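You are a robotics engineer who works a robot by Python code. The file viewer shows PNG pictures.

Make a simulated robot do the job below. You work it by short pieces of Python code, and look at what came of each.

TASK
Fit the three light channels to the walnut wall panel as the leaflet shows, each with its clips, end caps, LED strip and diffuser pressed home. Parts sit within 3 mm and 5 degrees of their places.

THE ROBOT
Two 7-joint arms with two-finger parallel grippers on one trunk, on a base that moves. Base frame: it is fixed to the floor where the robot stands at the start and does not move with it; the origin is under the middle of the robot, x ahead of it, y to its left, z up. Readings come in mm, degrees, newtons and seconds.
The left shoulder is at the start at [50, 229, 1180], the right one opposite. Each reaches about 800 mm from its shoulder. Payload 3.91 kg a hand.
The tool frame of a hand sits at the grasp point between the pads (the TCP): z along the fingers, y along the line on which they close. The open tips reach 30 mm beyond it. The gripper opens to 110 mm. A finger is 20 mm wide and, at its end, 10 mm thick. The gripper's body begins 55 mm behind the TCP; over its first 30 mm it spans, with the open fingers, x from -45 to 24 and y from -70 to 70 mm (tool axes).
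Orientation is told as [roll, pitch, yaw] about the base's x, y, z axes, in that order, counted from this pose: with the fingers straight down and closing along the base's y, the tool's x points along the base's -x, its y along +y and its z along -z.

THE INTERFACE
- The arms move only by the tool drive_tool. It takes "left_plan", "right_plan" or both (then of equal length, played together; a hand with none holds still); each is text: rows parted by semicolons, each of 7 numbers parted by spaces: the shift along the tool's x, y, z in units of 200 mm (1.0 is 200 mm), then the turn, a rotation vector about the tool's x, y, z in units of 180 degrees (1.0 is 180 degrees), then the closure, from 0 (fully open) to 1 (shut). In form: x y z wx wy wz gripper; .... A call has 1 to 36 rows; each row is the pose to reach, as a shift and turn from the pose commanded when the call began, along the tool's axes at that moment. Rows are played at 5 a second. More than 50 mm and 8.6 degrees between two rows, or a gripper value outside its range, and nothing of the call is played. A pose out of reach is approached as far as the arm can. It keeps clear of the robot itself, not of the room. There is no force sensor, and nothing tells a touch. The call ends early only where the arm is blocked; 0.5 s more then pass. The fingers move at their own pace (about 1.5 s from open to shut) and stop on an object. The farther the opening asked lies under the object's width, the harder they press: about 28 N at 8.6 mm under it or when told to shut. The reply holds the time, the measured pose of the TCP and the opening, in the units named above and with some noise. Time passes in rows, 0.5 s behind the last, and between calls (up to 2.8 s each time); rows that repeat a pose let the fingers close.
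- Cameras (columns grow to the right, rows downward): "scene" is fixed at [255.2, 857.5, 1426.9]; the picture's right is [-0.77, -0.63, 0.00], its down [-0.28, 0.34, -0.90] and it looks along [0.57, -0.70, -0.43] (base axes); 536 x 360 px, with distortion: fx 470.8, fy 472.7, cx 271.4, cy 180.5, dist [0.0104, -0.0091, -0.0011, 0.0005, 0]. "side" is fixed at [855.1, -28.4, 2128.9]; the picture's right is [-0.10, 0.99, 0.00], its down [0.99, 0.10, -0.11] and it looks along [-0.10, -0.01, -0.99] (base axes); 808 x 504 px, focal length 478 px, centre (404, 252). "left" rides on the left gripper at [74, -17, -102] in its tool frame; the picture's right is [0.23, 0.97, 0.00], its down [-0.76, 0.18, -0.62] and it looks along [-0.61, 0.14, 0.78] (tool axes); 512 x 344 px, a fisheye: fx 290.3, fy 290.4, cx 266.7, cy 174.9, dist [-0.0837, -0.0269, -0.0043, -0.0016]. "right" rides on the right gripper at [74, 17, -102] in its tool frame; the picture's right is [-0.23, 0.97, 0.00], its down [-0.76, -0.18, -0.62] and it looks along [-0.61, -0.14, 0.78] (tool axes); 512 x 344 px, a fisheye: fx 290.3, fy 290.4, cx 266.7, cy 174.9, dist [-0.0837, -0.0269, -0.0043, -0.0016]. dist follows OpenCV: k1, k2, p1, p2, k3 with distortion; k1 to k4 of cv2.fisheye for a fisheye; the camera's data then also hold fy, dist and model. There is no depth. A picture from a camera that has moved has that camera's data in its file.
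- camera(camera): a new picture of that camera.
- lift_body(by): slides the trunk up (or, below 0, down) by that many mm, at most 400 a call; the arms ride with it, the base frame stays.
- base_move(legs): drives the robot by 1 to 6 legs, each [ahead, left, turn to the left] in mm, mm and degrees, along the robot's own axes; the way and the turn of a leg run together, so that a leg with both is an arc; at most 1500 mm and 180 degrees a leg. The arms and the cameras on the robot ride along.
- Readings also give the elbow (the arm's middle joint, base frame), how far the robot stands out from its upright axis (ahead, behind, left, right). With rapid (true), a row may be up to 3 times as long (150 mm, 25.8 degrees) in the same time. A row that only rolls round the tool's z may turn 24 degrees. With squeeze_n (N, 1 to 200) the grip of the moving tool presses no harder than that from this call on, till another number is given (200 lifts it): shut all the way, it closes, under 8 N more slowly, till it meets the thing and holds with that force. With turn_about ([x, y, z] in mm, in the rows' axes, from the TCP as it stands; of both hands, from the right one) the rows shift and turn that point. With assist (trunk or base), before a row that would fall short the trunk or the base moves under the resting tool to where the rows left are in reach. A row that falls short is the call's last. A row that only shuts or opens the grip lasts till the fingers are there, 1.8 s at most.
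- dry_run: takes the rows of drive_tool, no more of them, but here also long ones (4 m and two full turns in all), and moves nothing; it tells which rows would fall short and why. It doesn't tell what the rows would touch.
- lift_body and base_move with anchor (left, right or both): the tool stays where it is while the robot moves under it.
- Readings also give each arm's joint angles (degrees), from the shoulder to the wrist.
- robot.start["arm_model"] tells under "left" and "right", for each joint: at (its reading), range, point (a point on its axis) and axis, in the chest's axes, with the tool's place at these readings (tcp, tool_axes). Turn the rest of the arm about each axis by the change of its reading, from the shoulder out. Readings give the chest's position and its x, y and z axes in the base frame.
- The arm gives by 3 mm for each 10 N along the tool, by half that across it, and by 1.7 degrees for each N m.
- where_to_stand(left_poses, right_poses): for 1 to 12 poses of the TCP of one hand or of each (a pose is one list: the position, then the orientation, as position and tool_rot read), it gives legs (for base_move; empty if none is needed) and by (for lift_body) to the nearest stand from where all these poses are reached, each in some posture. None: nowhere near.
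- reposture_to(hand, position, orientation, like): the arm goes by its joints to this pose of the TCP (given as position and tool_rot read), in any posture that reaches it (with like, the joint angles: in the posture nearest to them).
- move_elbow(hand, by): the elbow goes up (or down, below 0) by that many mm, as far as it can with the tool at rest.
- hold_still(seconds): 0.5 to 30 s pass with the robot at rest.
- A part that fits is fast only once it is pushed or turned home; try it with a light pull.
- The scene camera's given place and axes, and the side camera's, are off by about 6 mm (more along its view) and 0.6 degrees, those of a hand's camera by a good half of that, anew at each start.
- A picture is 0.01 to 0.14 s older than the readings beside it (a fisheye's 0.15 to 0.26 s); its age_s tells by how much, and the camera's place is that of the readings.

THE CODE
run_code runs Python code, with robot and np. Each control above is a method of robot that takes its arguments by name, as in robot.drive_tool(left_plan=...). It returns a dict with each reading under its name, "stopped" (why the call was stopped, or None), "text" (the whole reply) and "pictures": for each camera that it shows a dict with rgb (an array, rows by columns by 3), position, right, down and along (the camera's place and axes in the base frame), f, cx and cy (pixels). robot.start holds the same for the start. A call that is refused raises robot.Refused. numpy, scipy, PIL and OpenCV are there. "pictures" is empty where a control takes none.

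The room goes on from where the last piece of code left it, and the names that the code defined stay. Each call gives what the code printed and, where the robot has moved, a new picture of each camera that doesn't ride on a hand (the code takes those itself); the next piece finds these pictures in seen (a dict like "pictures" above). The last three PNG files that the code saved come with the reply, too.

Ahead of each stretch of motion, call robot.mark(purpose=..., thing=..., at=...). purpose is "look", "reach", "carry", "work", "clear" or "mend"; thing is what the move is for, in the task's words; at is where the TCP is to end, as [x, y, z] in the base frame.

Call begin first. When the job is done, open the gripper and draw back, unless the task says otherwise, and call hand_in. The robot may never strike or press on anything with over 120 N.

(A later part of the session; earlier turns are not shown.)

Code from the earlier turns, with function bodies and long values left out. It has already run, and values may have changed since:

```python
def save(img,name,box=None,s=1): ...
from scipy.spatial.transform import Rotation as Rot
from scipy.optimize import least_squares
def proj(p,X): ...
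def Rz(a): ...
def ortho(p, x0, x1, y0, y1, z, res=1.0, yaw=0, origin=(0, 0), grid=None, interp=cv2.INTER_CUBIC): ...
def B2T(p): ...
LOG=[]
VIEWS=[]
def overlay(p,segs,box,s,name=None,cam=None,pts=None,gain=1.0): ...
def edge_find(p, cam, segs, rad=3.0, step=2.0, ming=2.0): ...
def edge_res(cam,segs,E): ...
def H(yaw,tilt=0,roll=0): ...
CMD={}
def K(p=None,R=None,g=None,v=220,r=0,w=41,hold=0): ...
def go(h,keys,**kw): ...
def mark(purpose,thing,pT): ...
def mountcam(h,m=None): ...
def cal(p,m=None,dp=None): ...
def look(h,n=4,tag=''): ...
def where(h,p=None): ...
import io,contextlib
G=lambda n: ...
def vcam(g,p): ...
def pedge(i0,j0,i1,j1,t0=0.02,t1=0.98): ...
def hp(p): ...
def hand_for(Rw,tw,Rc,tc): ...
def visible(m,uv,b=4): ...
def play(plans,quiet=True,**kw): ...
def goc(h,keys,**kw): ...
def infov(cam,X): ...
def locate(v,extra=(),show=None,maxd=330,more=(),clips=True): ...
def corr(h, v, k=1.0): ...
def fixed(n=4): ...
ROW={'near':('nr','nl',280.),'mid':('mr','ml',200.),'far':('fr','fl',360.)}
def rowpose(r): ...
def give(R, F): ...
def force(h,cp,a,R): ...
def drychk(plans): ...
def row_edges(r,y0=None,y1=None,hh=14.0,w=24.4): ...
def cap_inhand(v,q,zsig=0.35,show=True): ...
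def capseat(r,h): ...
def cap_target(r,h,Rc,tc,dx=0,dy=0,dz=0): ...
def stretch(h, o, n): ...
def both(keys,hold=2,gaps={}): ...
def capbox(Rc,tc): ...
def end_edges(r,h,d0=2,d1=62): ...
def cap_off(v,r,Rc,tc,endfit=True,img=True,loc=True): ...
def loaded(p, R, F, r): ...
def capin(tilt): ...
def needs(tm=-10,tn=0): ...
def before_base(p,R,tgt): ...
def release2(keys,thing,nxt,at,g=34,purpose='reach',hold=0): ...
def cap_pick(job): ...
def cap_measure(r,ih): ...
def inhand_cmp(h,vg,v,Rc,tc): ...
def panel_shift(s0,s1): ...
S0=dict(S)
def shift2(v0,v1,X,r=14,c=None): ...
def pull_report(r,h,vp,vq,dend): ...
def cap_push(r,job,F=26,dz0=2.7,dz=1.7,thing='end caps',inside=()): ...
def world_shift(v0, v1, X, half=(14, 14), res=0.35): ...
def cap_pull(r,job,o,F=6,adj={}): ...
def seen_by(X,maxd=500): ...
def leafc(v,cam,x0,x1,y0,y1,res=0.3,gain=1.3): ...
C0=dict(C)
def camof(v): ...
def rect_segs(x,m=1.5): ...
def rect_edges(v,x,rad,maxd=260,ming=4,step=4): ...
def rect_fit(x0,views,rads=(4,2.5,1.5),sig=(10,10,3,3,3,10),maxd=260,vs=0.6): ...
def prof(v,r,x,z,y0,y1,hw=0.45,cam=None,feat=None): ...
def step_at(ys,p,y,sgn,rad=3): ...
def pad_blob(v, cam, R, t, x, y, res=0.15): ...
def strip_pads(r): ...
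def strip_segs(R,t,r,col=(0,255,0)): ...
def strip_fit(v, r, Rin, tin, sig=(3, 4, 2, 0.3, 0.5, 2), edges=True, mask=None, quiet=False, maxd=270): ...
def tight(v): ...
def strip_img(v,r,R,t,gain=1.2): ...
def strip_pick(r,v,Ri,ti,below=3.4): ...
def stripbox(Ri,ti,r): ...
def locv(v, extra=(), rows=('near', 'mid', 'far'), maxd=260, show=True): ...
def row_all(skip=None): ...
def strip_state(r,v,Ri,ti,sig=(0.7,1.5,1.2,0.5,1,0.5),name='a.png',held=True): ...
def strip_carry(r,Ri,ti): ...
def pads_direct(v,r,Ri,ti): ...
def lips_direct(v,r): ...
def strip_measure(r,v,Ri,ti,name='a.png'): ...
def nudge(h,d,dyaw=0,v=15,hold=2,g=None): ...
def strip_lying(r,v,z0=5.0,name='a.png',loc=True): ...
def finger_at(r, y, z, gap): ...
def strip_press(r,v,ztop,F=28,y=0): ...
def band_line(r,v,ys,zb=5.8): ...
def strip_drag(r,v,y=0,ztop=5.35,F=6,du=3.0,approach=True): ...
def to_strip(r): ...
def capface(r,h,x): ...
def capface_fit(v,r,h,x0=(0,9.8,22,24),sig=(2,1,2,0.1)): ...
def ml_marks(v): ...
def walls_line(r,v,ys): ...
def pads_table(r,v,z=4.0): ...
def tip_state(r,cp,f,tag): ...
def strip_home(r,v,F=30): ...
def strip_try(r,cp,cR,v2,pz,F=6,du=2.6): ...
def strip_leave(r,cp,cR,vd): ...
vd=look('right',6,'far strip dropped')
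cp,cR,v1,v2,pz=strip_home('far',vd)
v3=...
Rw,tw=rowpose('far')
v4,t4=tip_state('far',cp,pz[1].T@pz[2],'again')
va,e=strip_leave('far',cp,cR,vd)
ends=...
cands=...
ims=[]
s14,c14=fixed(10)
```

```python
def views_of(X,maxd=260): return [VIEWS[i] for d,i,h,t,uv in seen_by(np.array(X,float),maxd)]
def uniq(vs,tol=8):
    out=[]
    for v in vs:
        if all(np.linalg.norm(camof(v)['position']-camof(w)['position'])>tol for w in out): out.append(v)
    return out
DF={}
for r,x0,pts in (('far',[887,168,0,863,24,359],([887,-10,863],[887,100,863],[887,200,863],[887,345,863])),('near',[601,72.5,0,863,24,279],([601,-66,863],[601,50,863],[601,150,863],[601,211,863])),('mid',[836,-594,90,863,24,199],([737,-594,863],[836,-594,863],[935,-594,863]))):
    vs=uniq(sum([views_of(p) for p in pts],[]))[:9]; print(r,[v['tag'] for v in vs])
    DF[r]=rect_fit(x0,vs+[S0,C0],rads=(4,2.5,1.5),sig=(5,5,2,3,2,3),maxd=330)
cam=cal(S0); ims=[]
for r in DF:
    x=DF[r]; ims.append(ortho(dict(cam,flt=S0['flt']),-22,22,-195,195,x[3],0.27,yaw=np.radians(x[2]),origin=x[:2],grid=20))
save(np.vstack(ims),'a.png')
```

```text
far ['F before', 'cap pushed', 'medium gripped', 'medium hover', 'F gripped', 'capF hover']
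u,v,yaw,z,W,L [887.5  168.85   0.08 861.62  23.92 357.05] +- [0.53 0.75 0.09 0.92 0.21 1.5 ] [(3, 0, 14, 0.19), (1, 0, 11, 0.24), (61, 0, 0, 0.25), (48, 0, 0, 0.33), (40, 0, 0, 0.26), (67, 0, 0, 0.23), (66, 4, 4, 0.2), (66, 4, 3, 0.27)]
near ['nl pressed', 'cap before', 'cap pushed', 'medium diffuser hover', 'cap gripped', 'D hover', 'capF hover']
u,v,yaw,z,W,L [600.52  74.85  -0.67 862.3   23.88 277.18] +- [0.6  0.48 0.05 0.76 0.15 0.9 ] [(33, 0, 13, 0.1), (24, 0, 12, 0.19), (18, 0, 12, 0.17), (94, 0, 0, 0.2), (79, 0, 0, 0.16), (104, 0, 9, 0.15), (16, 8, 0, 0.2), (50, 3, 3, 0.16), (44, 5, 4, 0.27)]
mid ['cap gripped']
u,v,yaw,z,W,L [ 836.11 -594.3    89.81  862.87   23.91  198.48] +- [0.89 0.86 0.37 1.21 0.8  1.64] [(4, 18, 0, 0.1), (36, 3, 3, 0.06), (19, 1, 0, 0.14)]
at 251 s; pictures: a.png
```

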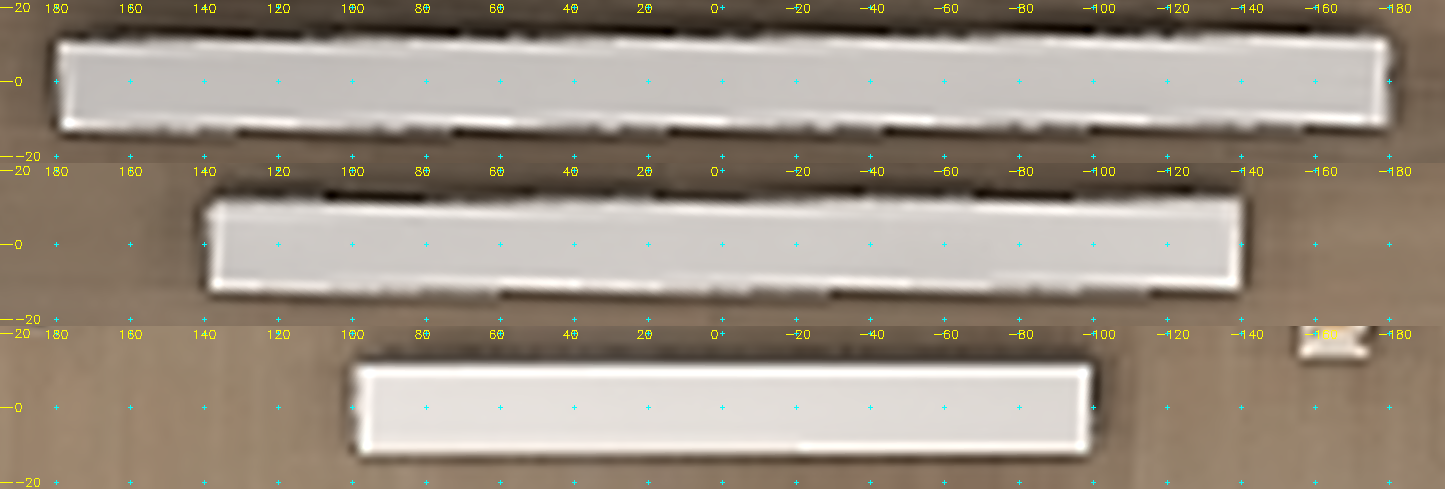

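```python
x=DF['mid']; hv=np.array([x[0]+1,x[1],947.]); R=H(-180.2,0); c0=CMD['right'][0]
mark('reach','diffuser',hv)
goc('right',[K([c0[0],c0[1]-45,953],H(-100,0),g=30,v=160,r=25),K(hv,R,g=42,v=200,hold=2)])
vS=look('right',6,'short diffuser hover'); where('right',vS); locate(vS,(),clips=False,more=row_all(),show='b.png',maxd=330)
xs=rect_fit([836.1,-594.3,89.8,862.3,24,198.4],[vS],sig=(5,5,2,0.3,1,0.01),vs=0.01)
vMh=look('left',6,'medium diffuser hover'); where('left',vMh)
xm=rect_fit(DF['near'],[vMh],sig=(5,0.01,2,0.3,1,0.01),vs=0.01)
save(np.hstack([overlay(v,[(a,b) for a,b in rect_segs(x,0)],(170,0,370,240),3.7,cam=camof(v)) for v,x in ((vS,xs),)]+[overlay(vMh,[],(170,0,370,240),3.7)]),'a.png')
```

```text
right at [ 836.03 -595.03  947.41] [179.52  -0.     0.06] | minus cmd [-1.09 -0.73  0.41] [-0.06  0.   -0.28] gap 41.7 q [  99.   93. -106.  111.  -93.   83.   35.] elbow [ 581. -747. 1174.] chest z 1180.7 t 253.8
dp84 [-0.2  -0.04 -0.04  0.   -0.    0.01] +- [0.41 0.27 0.51 0.06 0.06 0.06]
  pts [] edges [(7, 0.02, 0.2), (5, 0.24, 0.41), (7, -0.23, 0.51)]
u,v,yaw,z,W,L [ 835.85 -594.67   89.43  862.3    23.92  198.4 ] +- [0.66 0.1  0.1  0.6  0.18 0.02] [(97, 11, 0, 0.19)]
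left at [599.25  75.05 932.15] [90.48  0.14  0.05] | minus cmd [ 0.5   0.6  -0.52] [0.01 0.   0.05] gap 42.7 q [  75.   70.  -88.  138. -103.   86.  -38.] elbow [ 399.  297. 1151.] chest z 1180.7 t 253.8
u,v,yaw,z,W,L [601.22  74.85  -0.74 862.3   23.98 277.18] +- [0.1  0.02 0.1  0.6  0.17 0.02] [(94, 0, 0, 0.18)]
at 254 s; pictures: scene, side, b.png, a.png
```

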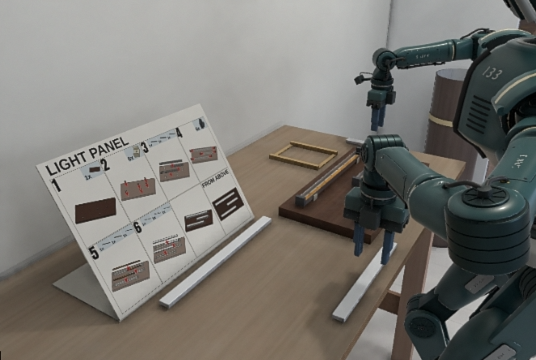

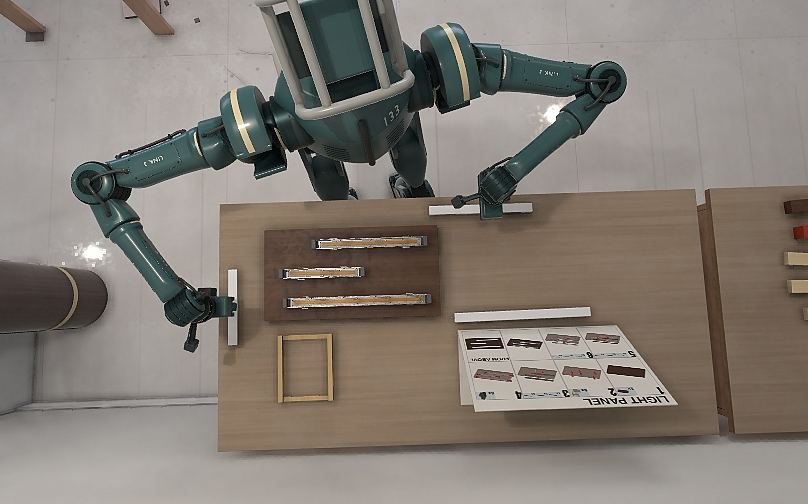

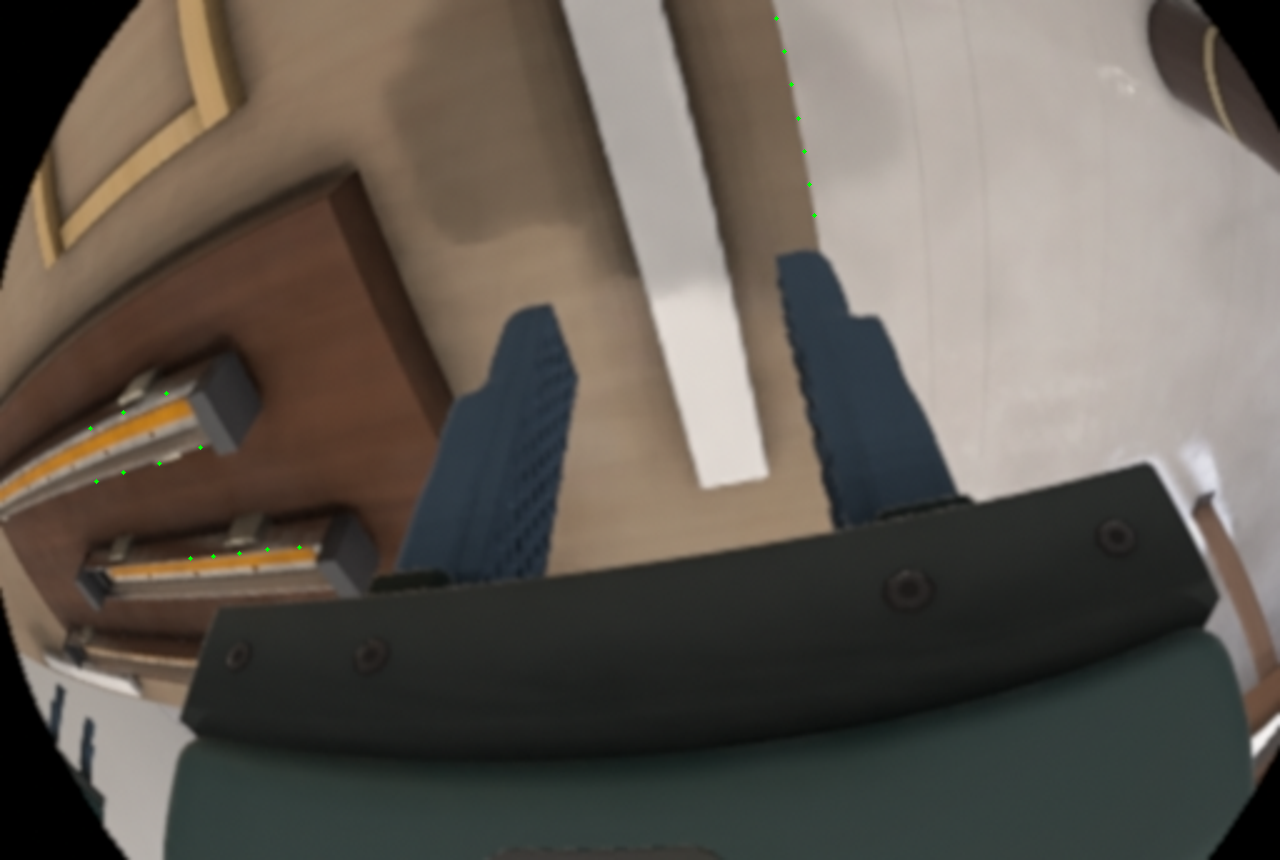

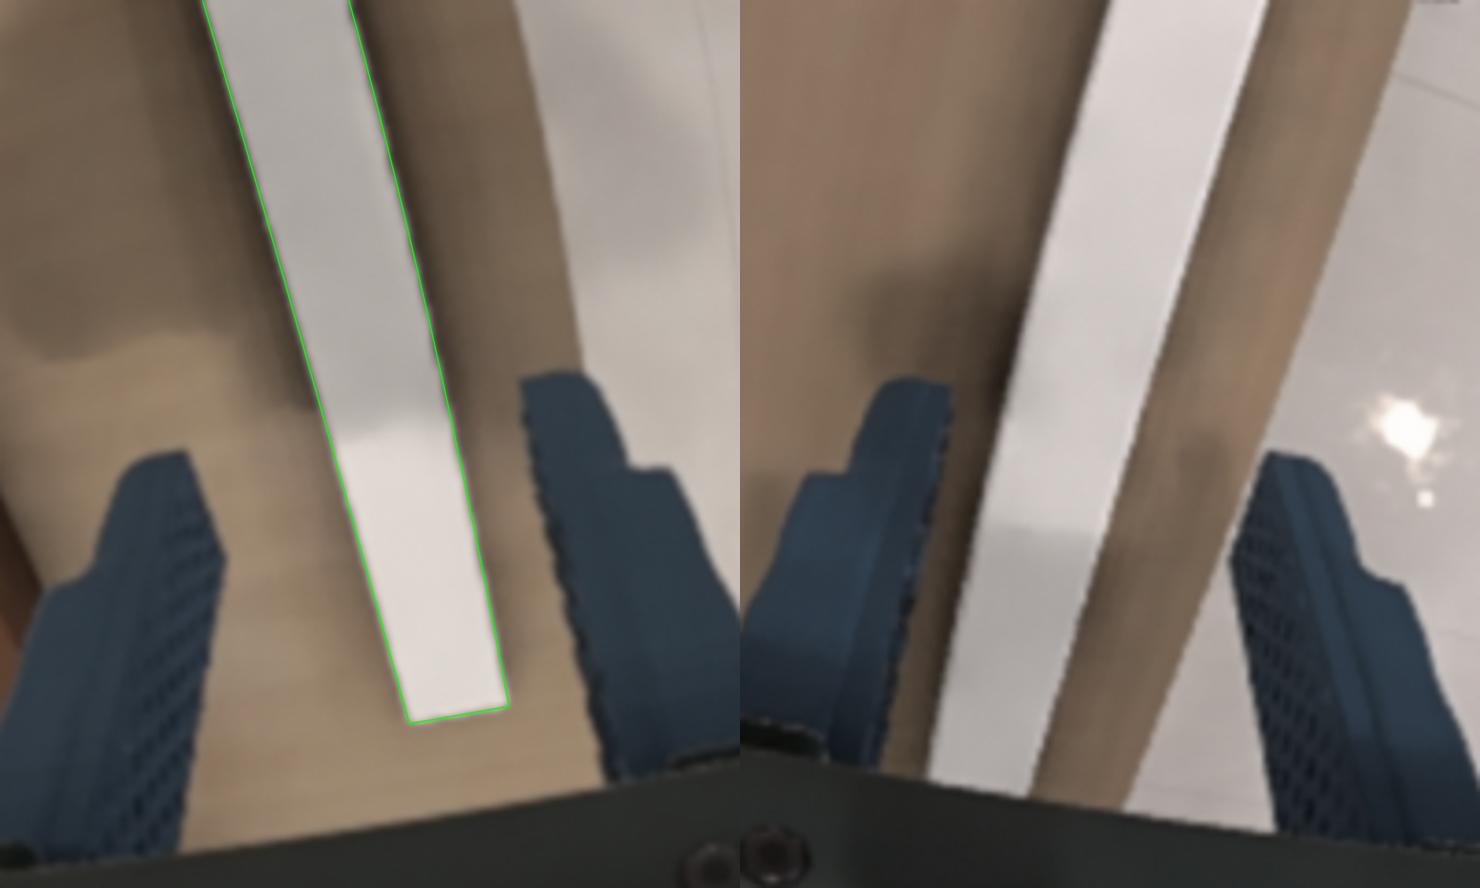

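```python
DZ=862.3
def dif_keys(h,v,x,yaw,tip=856.8):
    cp,cR=corr(h,v); R=H(yaw,0); g=np.array([x[0],x[1],tip+30]); return [K(cp(g+[0,0,20]),cR(R),g=37,v=100,r=8),K(cp(g),None,g=32,v=55)],g
kr,gR=dif_keys('right',vS,xs,xs[2]+90); kl,gL=dif_keys('left',vMh,xm,xm[2]+90)
pl=both({'right':kr,'left':kl},hold=0); drychk(pl); mark('reach','diffuser',gR); play(pl)
play({h:[(CMD[h][0],CMD[h][1],12.0)]*2 for h in pl})
vSg=look('right',6,'short diffuser gripped'); vMg=look('left',6,'medium diffuser gripped'); where('right',vSg); where('left',vMg)
locate(vSg,(),clips=False,more=row_all(),show='b.png',maxd=330)
for v,x in ((vSg,xs),(vMg,xm)):
    a,R=hp(v); print('in hand',R.T@(np.array([x[0],x[1],DZ])-a))
save(np.hstack([overlay(v,[],(170,0,370,240),3.7) for v in (vSg,vMg)]),'a.png')
```

```text
right at [ 835.26 -592.77  884.47] [179.6   -0.25  -0.14] | minus cmd [-1.88  1.14 -1.96] [ 0.08 -0.25 -0.1 ] gap 22.8 q [  91.   90. -111.  109.  -97.   71.   36.] elbow [ 595. -742. 1174.] chest z 1180.7 t 256.0
left at [601.11  73.94 887.01] [89.26  0.11  0.09] | minus cmd [ 0.39 -0.31 -0.31] [0.11 0.09 0.05] gap 22.8 q [  69.   68.  -92.  134. -110.   81.  -39.] elbow [ 402.  292. 1135.] chest z 1180.7 t 256.0
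dp85 [ 0.18 -0.63 -0.06 -0.01 -0.   -0.01] +- [0.51 0.18 0.51 0.06 0.06 0.06]
  pts [] edges [(13, 0.07, 0.12), (3, 0.22, 0.04)]
in hand [ 0.32  1.33 22.12]
in hand [-0.87 -0.14 24.71]
at 256 s; pictures: scene, side, b.png, a.png
```

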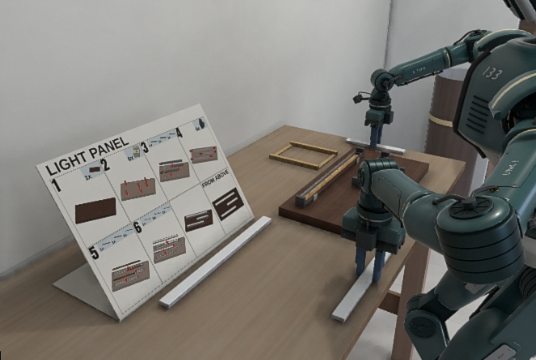

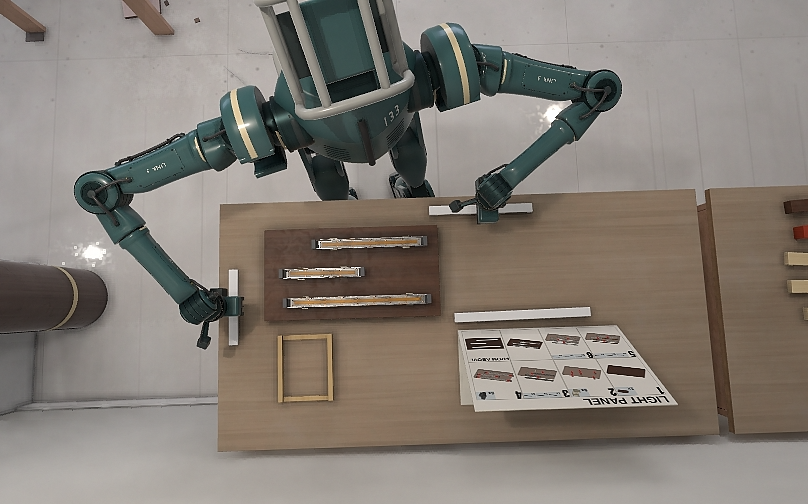

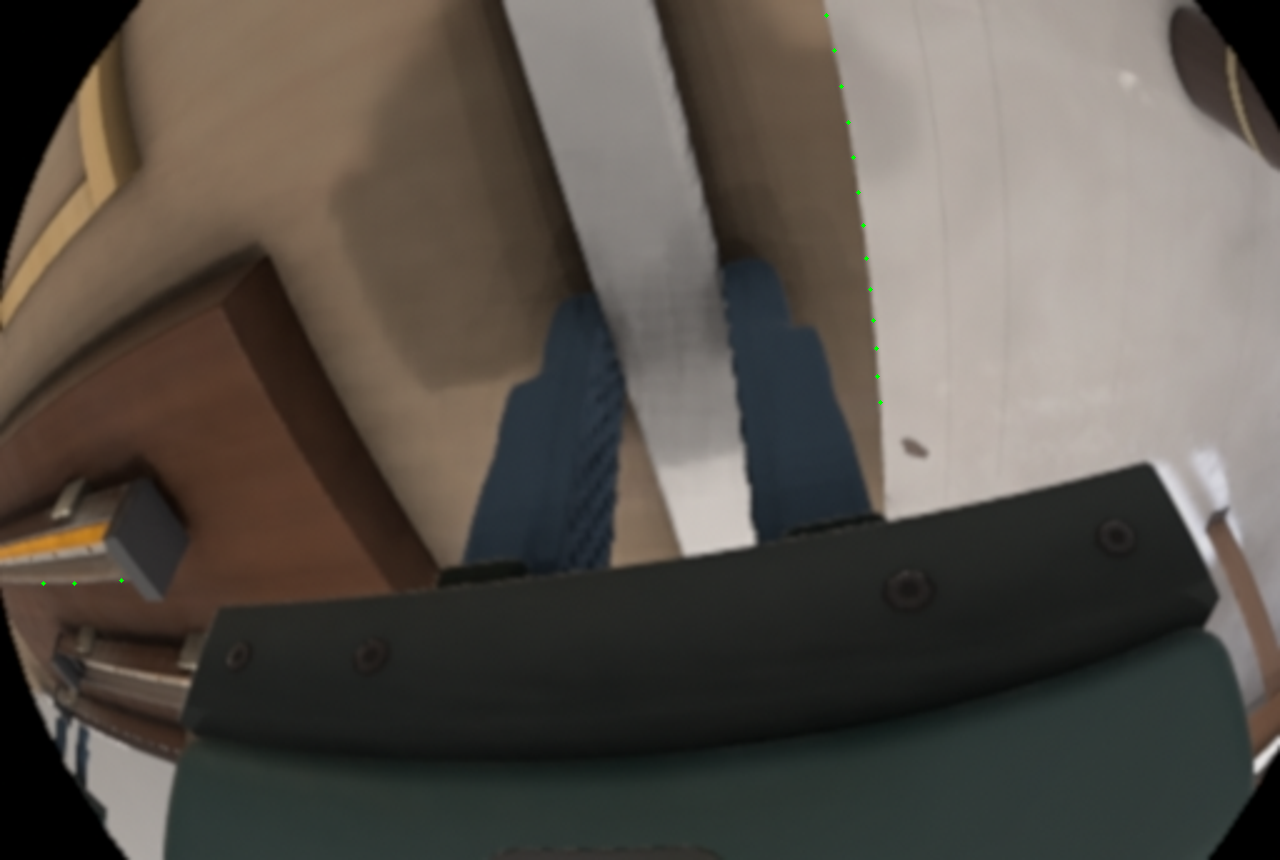

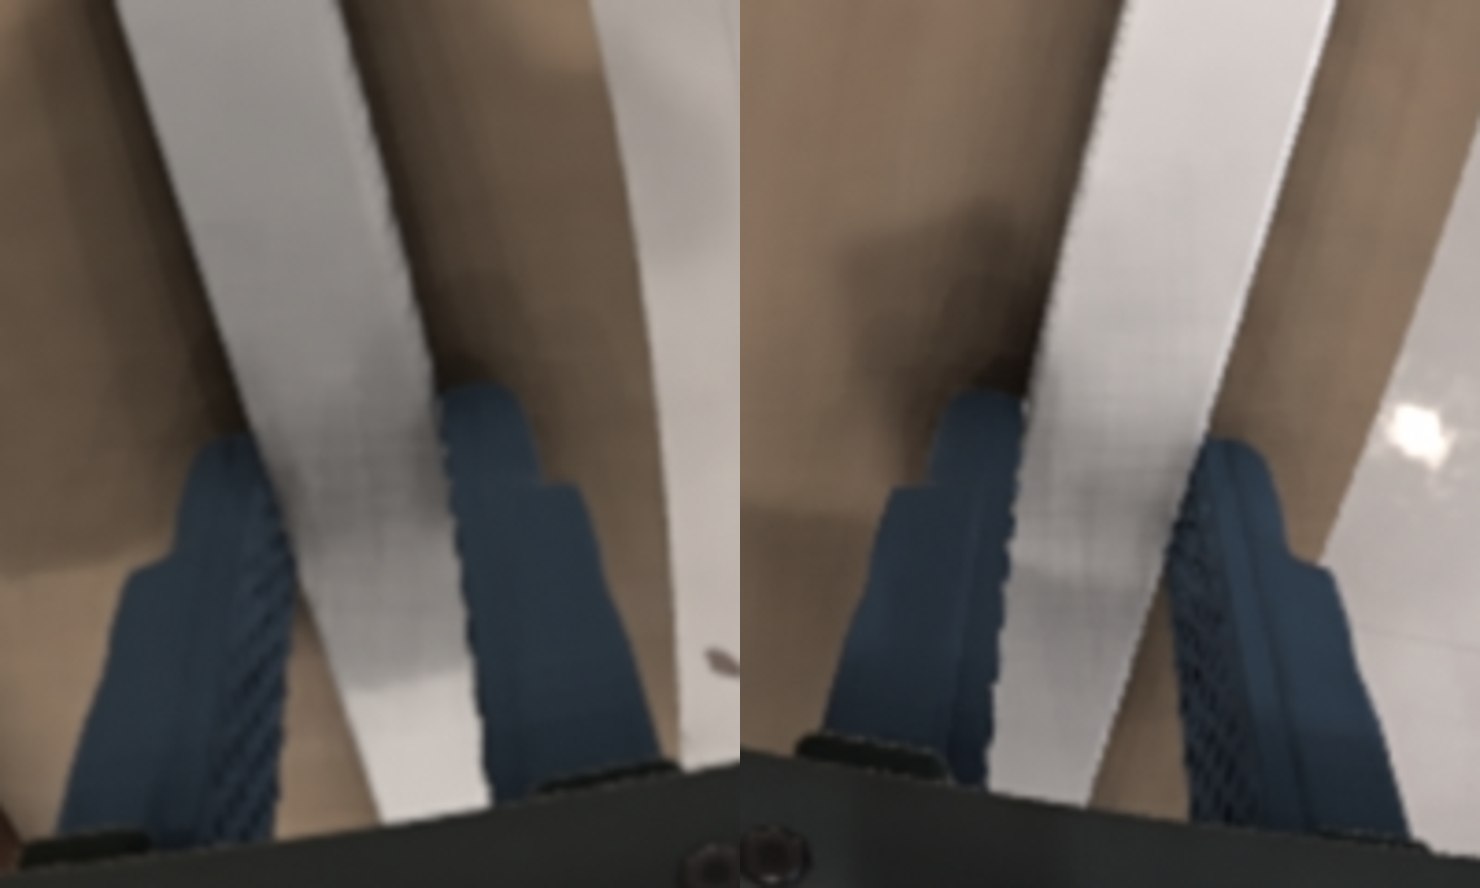

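```python
for v in (vS,vSg):
    locate(v,(),clips=False,more=row_all()+[pedge(1,-1,-1,-1,0.03,0.97),pedge(1,-1,1,1,0.01,0.5)],show='b.png',maxd=330); print(hp(v)[0], hp(v)[0]-v['cmd'][0])
    capface_fit(v,'far','right',x0=(0,10,23,24),sig=(2,0.3,2,0.1))
def dif_inhand(v,z,yawR,rads=(4,2,1.5),y0=-60,y1=58):
    # lateral place, yaw and apparent width of the held bar's top, at depth z in the tool frame
    cam=mountcam(v['hand']); m=tight(v); Rin=H(yawR,0).T
    def sg(x): R=Rin@Rz(np.radians(x[1])); t=np.array([0,0,z])+Rin@[x[0],0,0]; return [(t+R@[s*x[2]/2,-70,0],t+R@[s*x[2]/2,70,0]) for s in (1,-1)]
    x=np.array([0,0,23.9])
    for rad in rads:
        s=sg(x); E=[e for e in edge_find(v,cam,s,rad,3,4) if visible(m,e[2])[0] and infov(cam,s[e[0]][0]+e[1]*(s[e[0]][1]-s[e[0]][0]))[0]]
        x=least_squares(lambda x:edge_res(cam,sg(x),E),x,loss='soft_l1',f_scale=0.3).x
    print(v['tag'],'dx,yaw,W',x.round(2),[sum(e[0]==i for e in E) for i in (0,1)],edge_res(cam,sg(x),E).std().round(2)); return x
dif_inhand(vSg,22.1,-90); dif_inhand(vMg,24.7,90)
for v in (vS,vMh):
    a,R=hp(v); print(a[2]-DZ); dif_inhand(v,a[2]-DZ,-90 if v['hand']=='right' else 90,rads=(7,3,1.5))
```

```text
dp84 [-0.37  0.1   0.45  0.01  0.    0.02] +- [0.33 0.23 0.38 0.06 0.06 0.06]
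  pts [] edges [(7, 0.1, 0.16), (4, -0.26, 1.25), (7, -0.1, 0.24), (8, 0.13, 0.14), (3, -0.09, 0.05)]
[ 835.66 -594.93  947.86] [-1.45 -0.63  0.86]
short diffuser hover far right dx,T,H,W [ 0.79 10.16 23.29 24.01] [(16, -0.06), (17, 0.03), (3, -0.04), (2, 0.54)]
dp85 [ 0.4  -0.44  0.63 -0.01 -0.   -0.02] +- [0.45 0.14 0.26 0.06 0.06 0.06]
  pts [] edges [(12, 0.16, 0.1), (4, 0.37, 0.33), (8, 0.25, 0.09)]
[ 835.66 -593.21  885.1 ] [-1.48  0.7  -1.33]
short diffuser gripped far right dx,T,H,W [-0.14 10.32 23.94 23.98] [(15, -0.1), (20, 0.05), (3, 0.17), (3, -0.25)]
short diffuser gripped dx,yaw,W [ 0.01  0.27 24.1 ] [27, 51] 0.18
medium diffuser gripped dx,yaw,W [ 0.27 -0.02 23.93] [28, 51] 0.18
85.5629351097291
short diffuser hover dx,yaw,W [-0.52 -0.09 24.02] [54, 57] 0.19
69.84623261549427
medium diffuser hover dx,yaw,W [ 2.04 -1.24 23.95] [59, 62] 0.17
at 256 s; pictures: b.png
```

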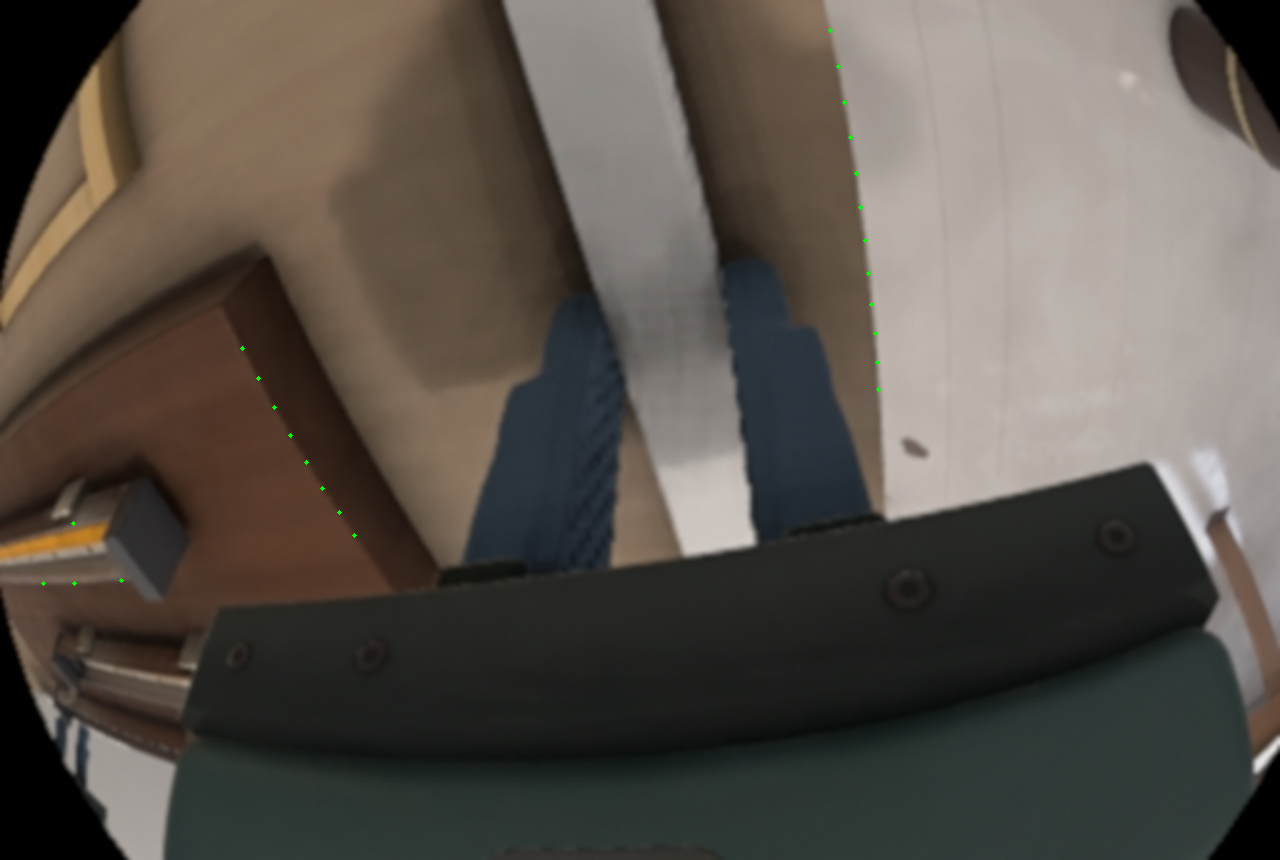

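```python
RiS=H(-90,0).T@Rz(np.radians(0.15)); tiS=np.array([0.0,-0.2,22.1])
def difbox(Ri,ti,r): return [([-13,-ROW[r][2]/2,-13],[13,ROW[r][2]/2,1],Ri,ti)]
def dif_target(r,Ri,ti,z,du=0,dv=0):
    Rw,tw=rowpose(r); return hand_for(Rw,tw+Rw@[du,dv,z],Ri,ti)
p,R=dif_target('mid',RiS,tiS,38.0); c0=CMD['right'][0]; off=np.array([1.2,0.3,1.2])
mark('carry','diffuser',p)
goc('right',[K(c0+[0,0,25],None,v=90,r=12),K([c0[0]-8,c0[1]+25,950],H(-170,0),v=160,r=22),K(p+[6,-20,12],H(-96,0),v=200,r=14),K(p+off,R,v=80,hold=2)])
vo=look('right',6,'short diffuser over'); where('right',vo)
def dif_measure(r,v,Ri,ti,marks=True):
    hb=difbox(Ri,ti,r); locate(v,hb,clips=False,more=[row_edges(x) for x in ROW if x!=r and x not in COVERED],maxd=260,show='b.png'); a,R=locv(v,hb); Rw,tw=rowpose(r)
    e=Rw.T@(a+R@ti-tw); ang=np.degrees(Rot.from_matrix(Rw.T@R@Ri).as_rotvec()); print('diffuser top in row frame',e.round(2),'angles',ang.round(2),'tips z',round((a+30*R[:,2]-tw)[2],2)); return e,ang
COVERED=set()
e,ang=dif_measure('mid',vo,RiS,tiS); dif_inhand(vo,22.1,-90); print(lips_direct(vo,'mid'))
s15=fixed(10)[0]; tw=rowpose('mid')[1]
save(np.vstack([ortho(dict(cal(s),flt=s['flt']),-22,22,60,130,tw[2]+z,0.07,yaw=np.radians(-0.59),origin=tw[:2],grid=5) for s,z in ((s14,23),(s15,e[2]))]),'c.png')
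```

```text
right at [ 757.65 -350.25  938.91] [-90.88  -0.11   0.18] | minus cmd [-1.51  0.83 -1.45] [ 0.11 -0.18 -0.14] gap 22.8 q [  97.   58. -110.  131.  -97.   77.    0.] elbow [ 734. -641. 1198.] chest z 1185.1 t 259.3
dp86 [-0.79  0.01 -0.13 -0.01 -0.01  0.01] +- [0.12 0.6  0.14 0.06 0.05 0.05]
  pts [] edges [(19, 0.31, 0.12), (21, -0.12, 0.07), (27, 0.11, 0.43), (35, -0.16, 0.2)]
  lips dp86 [-0.73 -0.27 -0.21  0.    0.02  0.06] +- [0.12 0.19 0.14 0.06 0.05 0.05] [('nr', 1, 0.31, 18.1), ('fr', -1, -0.27, 18.3)]
diffuser top in row frame [-0.99  0.9  37.53] angles [ 0.11 -0.16 -0.09] tips z 29.63
short diffuser over dx,yaw,W [-0.04  0.09 24.41] [19, 51] 0.24
[('mr', -1, 1, 2.42, 3), ('mr', -1, -1, 1.78, 0), ('ml', 1, -1, 0.01, 17), ('ml', -1, 1, -64.03, -2), ('ml', -1, -1, 1.94, 2)]
at 259 s; pictures: scene, side, b.png, c.png
```

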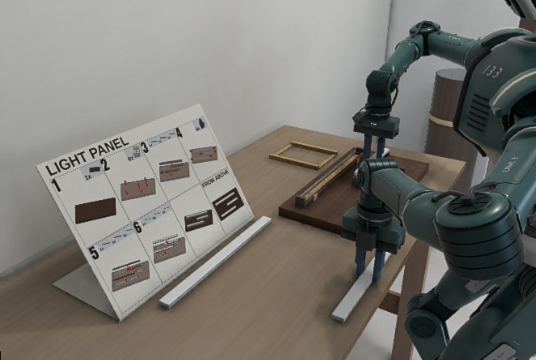

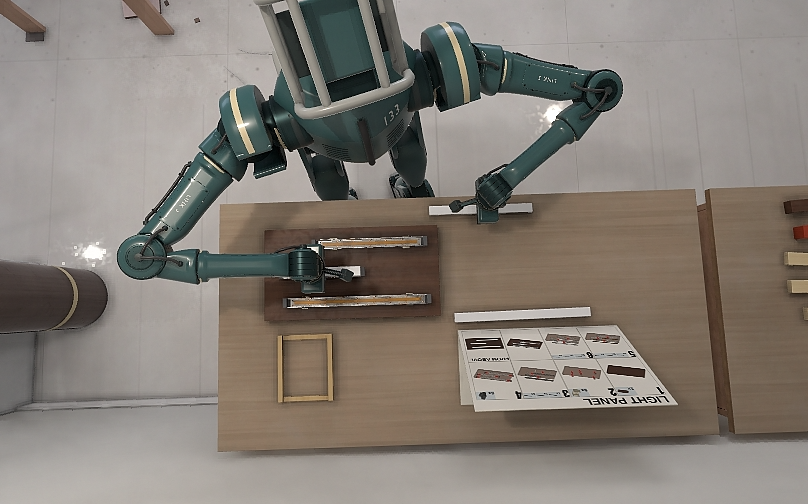

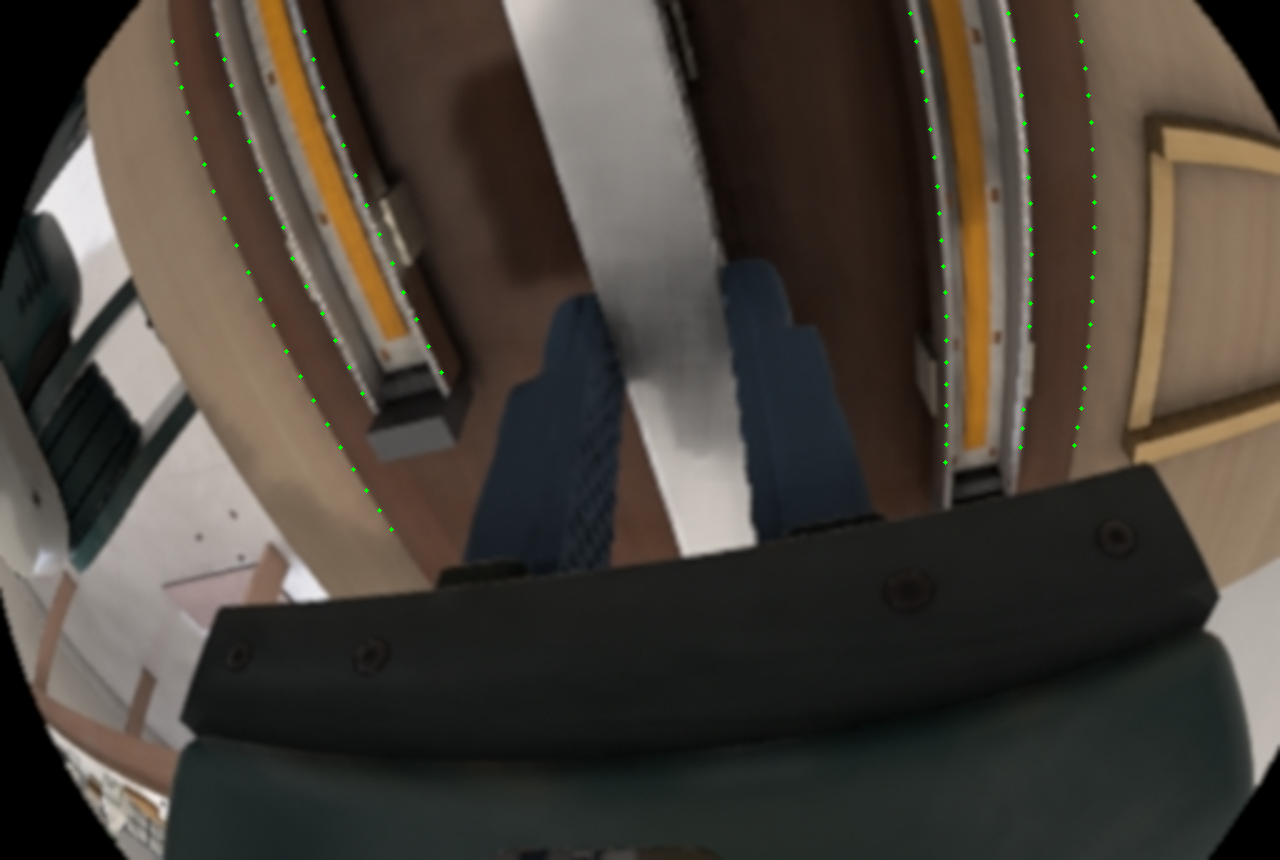

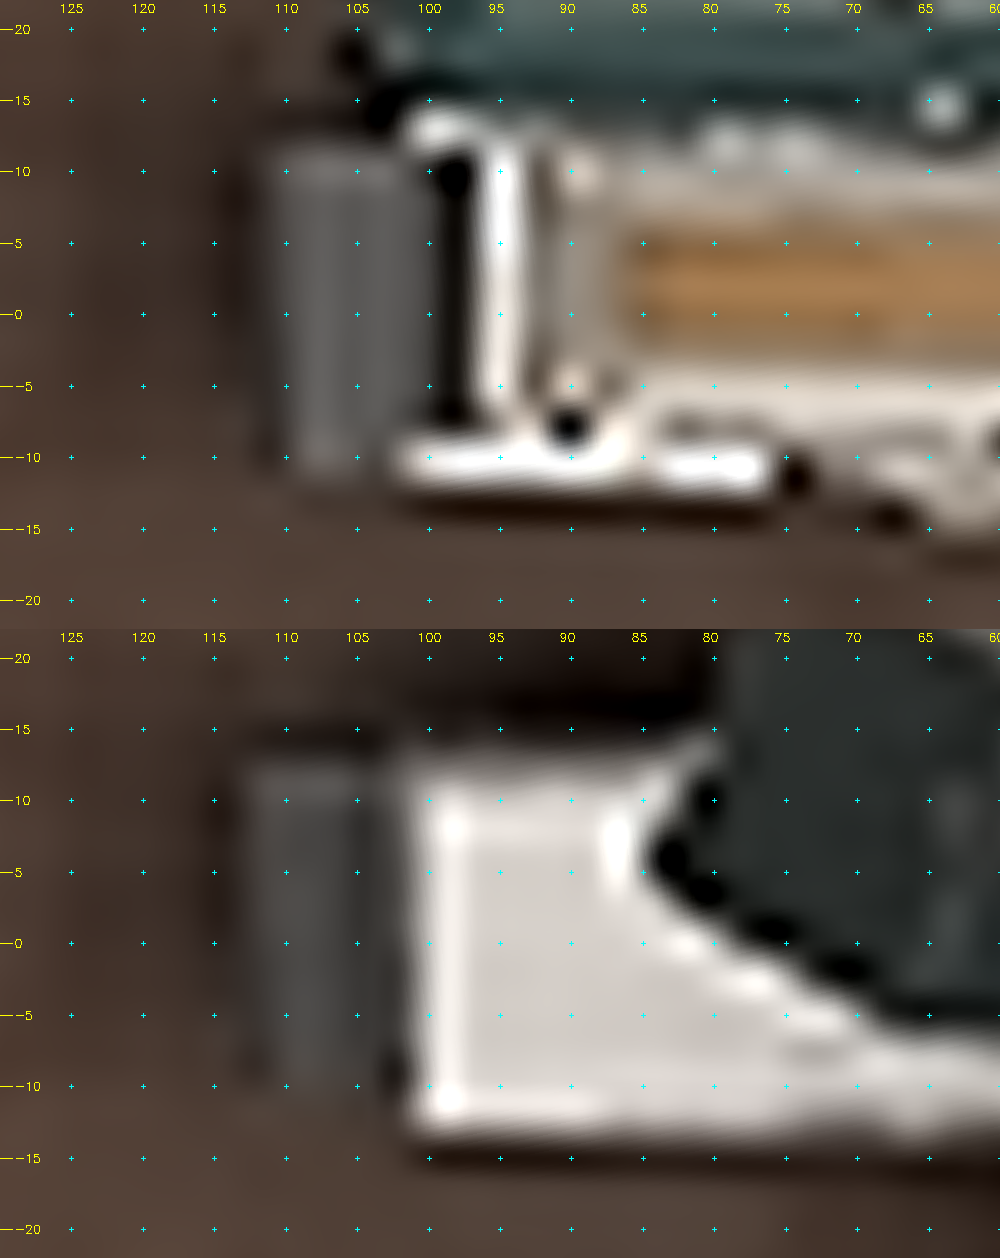

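```python
c0=CMD['right'][0]; R1=Rz(np.radians(0.08))@Rot.from_euler('xy',[-0.1,0.15],degrees=True).as_matrix()@CMD['right'][1]; d=np.array([1.0,-0.8,0])
go('right',[K(c0+d+[0,0,-2.5],R1,v=15,r=1.5),K(c0+d+[0,0,27.5-e[2]],None,v=22,hold=2)])
vo2=look('right',6,'short diffuser between caps'); where('right',vo2); e,ang=dif_measure('mid',vo2,RiS,tiS); dif_inhand(vo2,22.1,-90)
s16=fixed(10)[0]
save(np.vstack([ortho(dict(cal(s),flt=s['flt']),-22,22,60,130,tw[2]+z,0.07,yaw=np.radians(-0.59),origin=tw[:2],grid=5) for s,z in ((s16,e[2]),)]),'c.png')
save(np.hstack([overlay(v,[],(170,0,370,240),3.7,gain=1.3) for v in (vo,vo2)]),'a.png')
```

```text
right at [ 758.45 -350.76  929.93] [-90.6    0.08  -0.16] | minus cmd [-1.7   1.12 -0.4 ] [0.02 0.01 0.06] gap 22.8 q [  96.   57. -111.  130.  -98.   76.   -0.] elbow [ 738. -641. 1194.] chest z 1185.1 t 260.4
dp87 [-0.04  0.   -1.12 -0.01 -0.02 -0.01] +- [0.12 0.6  0.13 0.06 0.05 0.05]
  pts [] edges [(18, 0.31, 0.12), (21, -0.11, 0.08), (29, 0.17, 0.36), (34, -0.19, 0.13)]
  lips dp87 [-0.02 -0.53 -1.16 -0.01 -0.01  0.01] +- [0.11 0.17 0.13 0.06 0.05 0.05] [('nr', 1, 0.17, 17.9), ('fr', -1, -0.11, 18.2)]
diffuser top in row frame [ 0.42  0.06 27.62] angles [-0.08  0.15  0.16] tips z 19.72
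short diffuser between caps dx,yaw,W [-0.07  0.06 24.53] [27, 50] 0.27
at 260 s; pictures: scene, side, b.png, c.png, a.png
```

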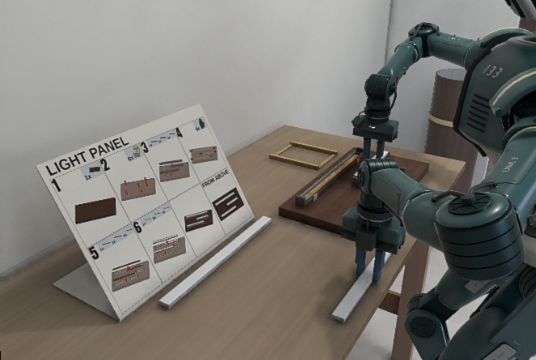

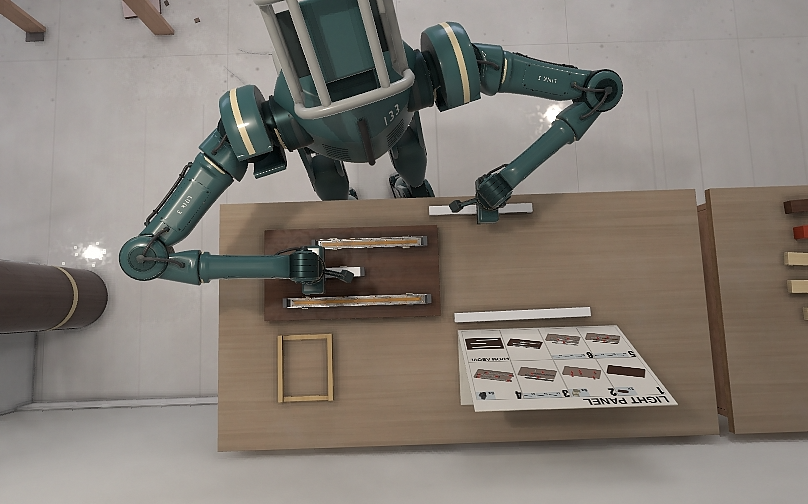

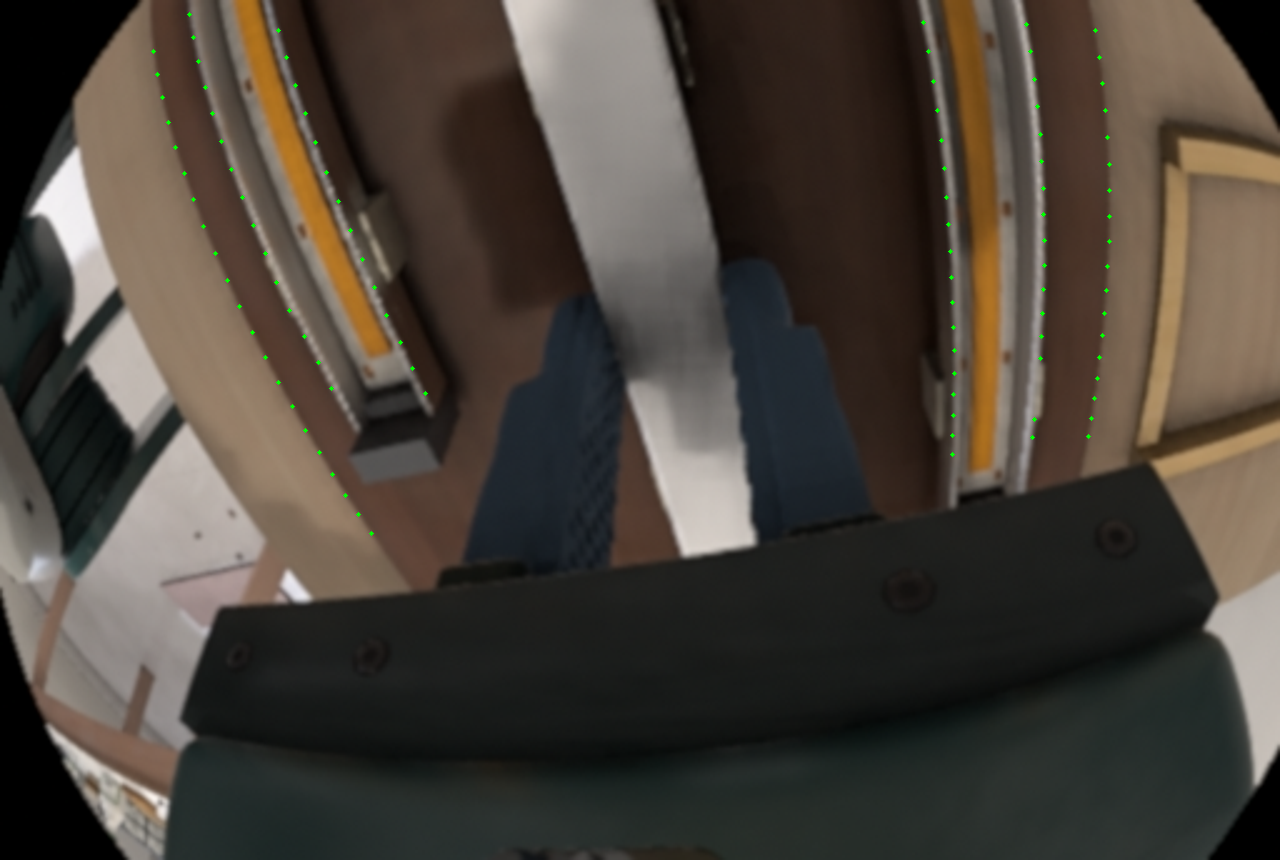

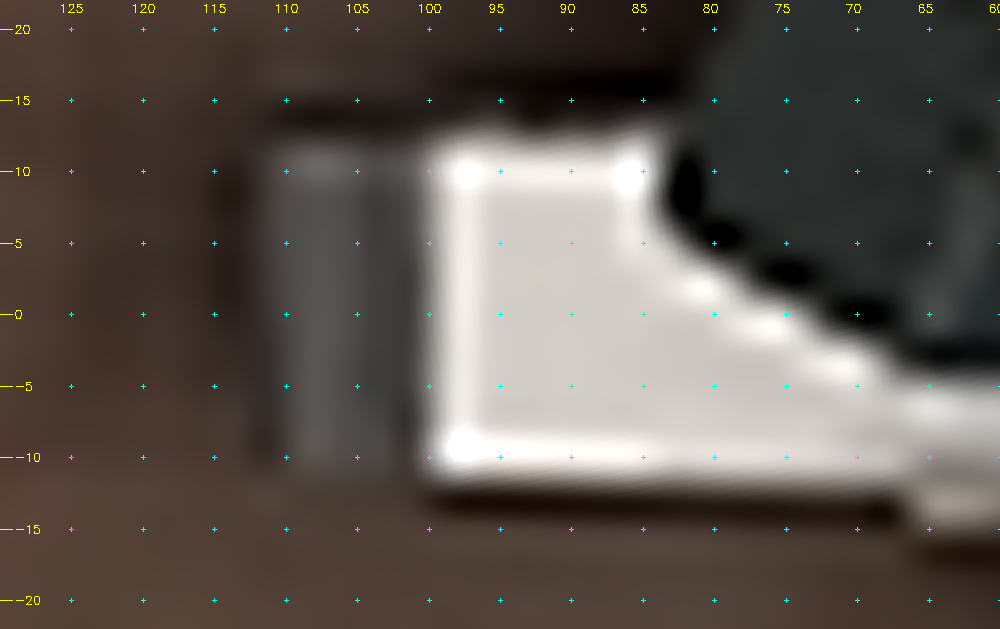

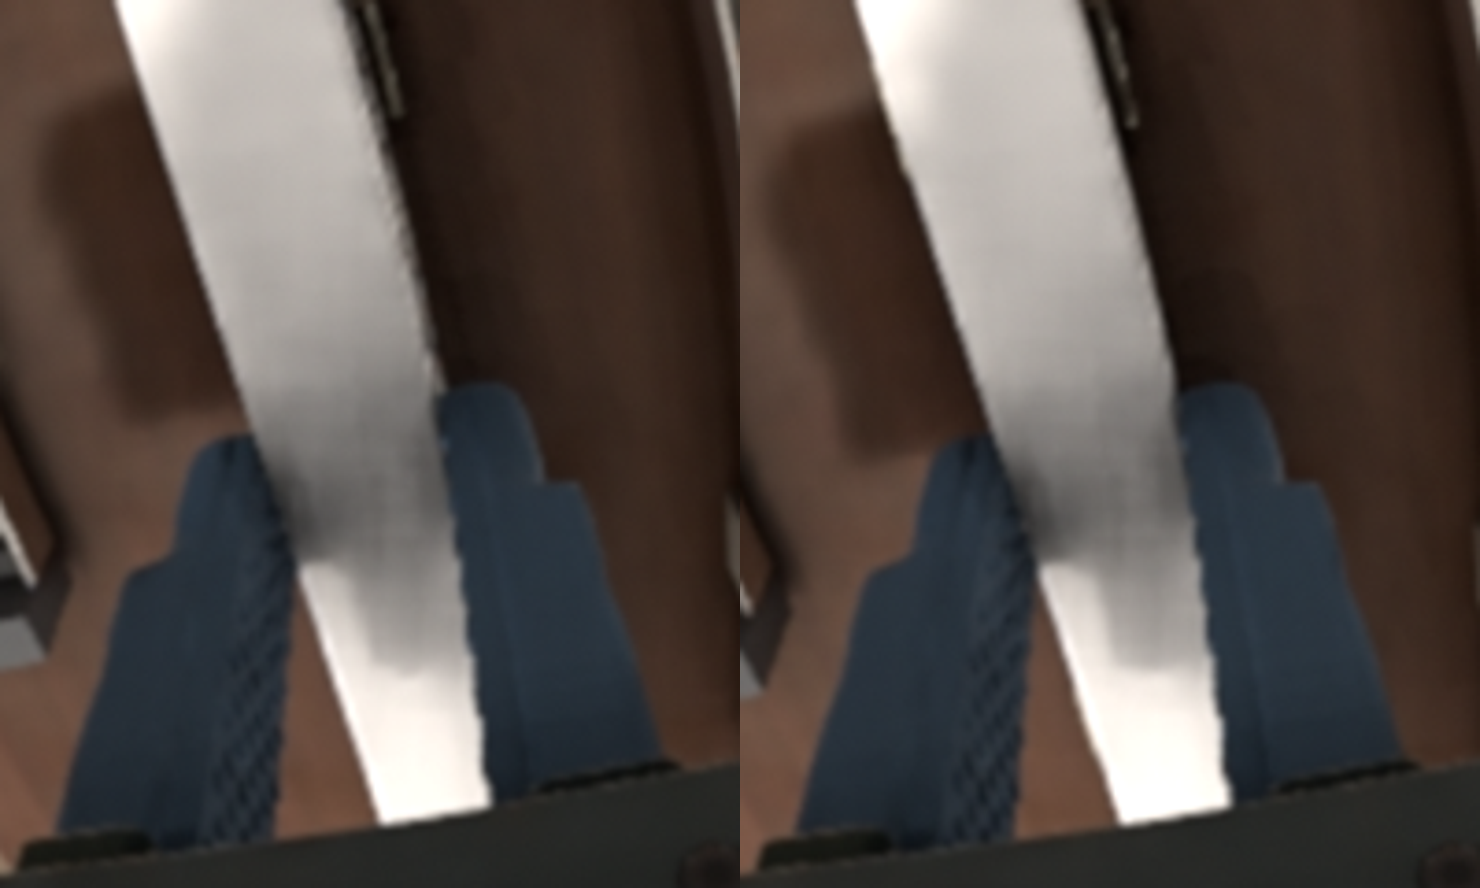

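```python
def dif_look(h,r,Ri,ti,cp,tag):
    v=look(h,6,r+' diffuser '+tag)
    with contextlib.redirect_stdout(io.StringIO()): e,ang=dif_measure(r,v,Ri,ti)
    print(tag,'top',e.round(2),'angles',ang.round(2),'force',force(h,cp,*hp(v)).round(1),'gap',v['gap'],'dp',v['dp'][:3].round(2)); return v,e
def dif_press(h,r,v,Ri,ti,e,F=30,ztop=22.0,du=0,dv=None):
    cp,cR=corr(h,v); dv=e[1] if dv is None else dv; p1,R=dif_target(r,Ri,ti,e[2]-1,du,dv); p2,_=dif_target(r,Ri,ti,ztop,du,dv); mark('work','diffuser',p2)
    go(h,[K(cp(p1),cR(R),v=12,r=0.6),K(cp(p2),None,v=20,r=1),K(cp(p2+give(R,[0,0,-F])),None,v=22,hold=2)])
    vp,ep=dif_look(h,r,Ri,ti,cp,'pressed'); return cp,cR,vp,ep
cp,cR,vp,ep=dif_press('right','mid',vo2,RiS,tiS,e,du=0.05); dif_inhand(vp,22.1,-90)
save(np.hstack([overlay(v,[],(170,0,370,240),3.7,gain=1.3) for v in (vo2,vp)]),'a.png')
c17=fixed(6)[1]; save(overlay(c17,[],(300,130,420,230),10,gain=1.6),'c.png')
```

```text
pressed top [-0.26 -0.71 23.23] angles [0.1  0.08 0.07] force [  2.    5.4 -34.1] gap 22.8 dp [-0.68 -0.96 -0.34]
mid diffuser pressed dx,yaw,W [-0.12 -0.08 24.52] [27, 46] 0.34
at 262 s; pictures: scene, side, b.png, a.png, c.png
```

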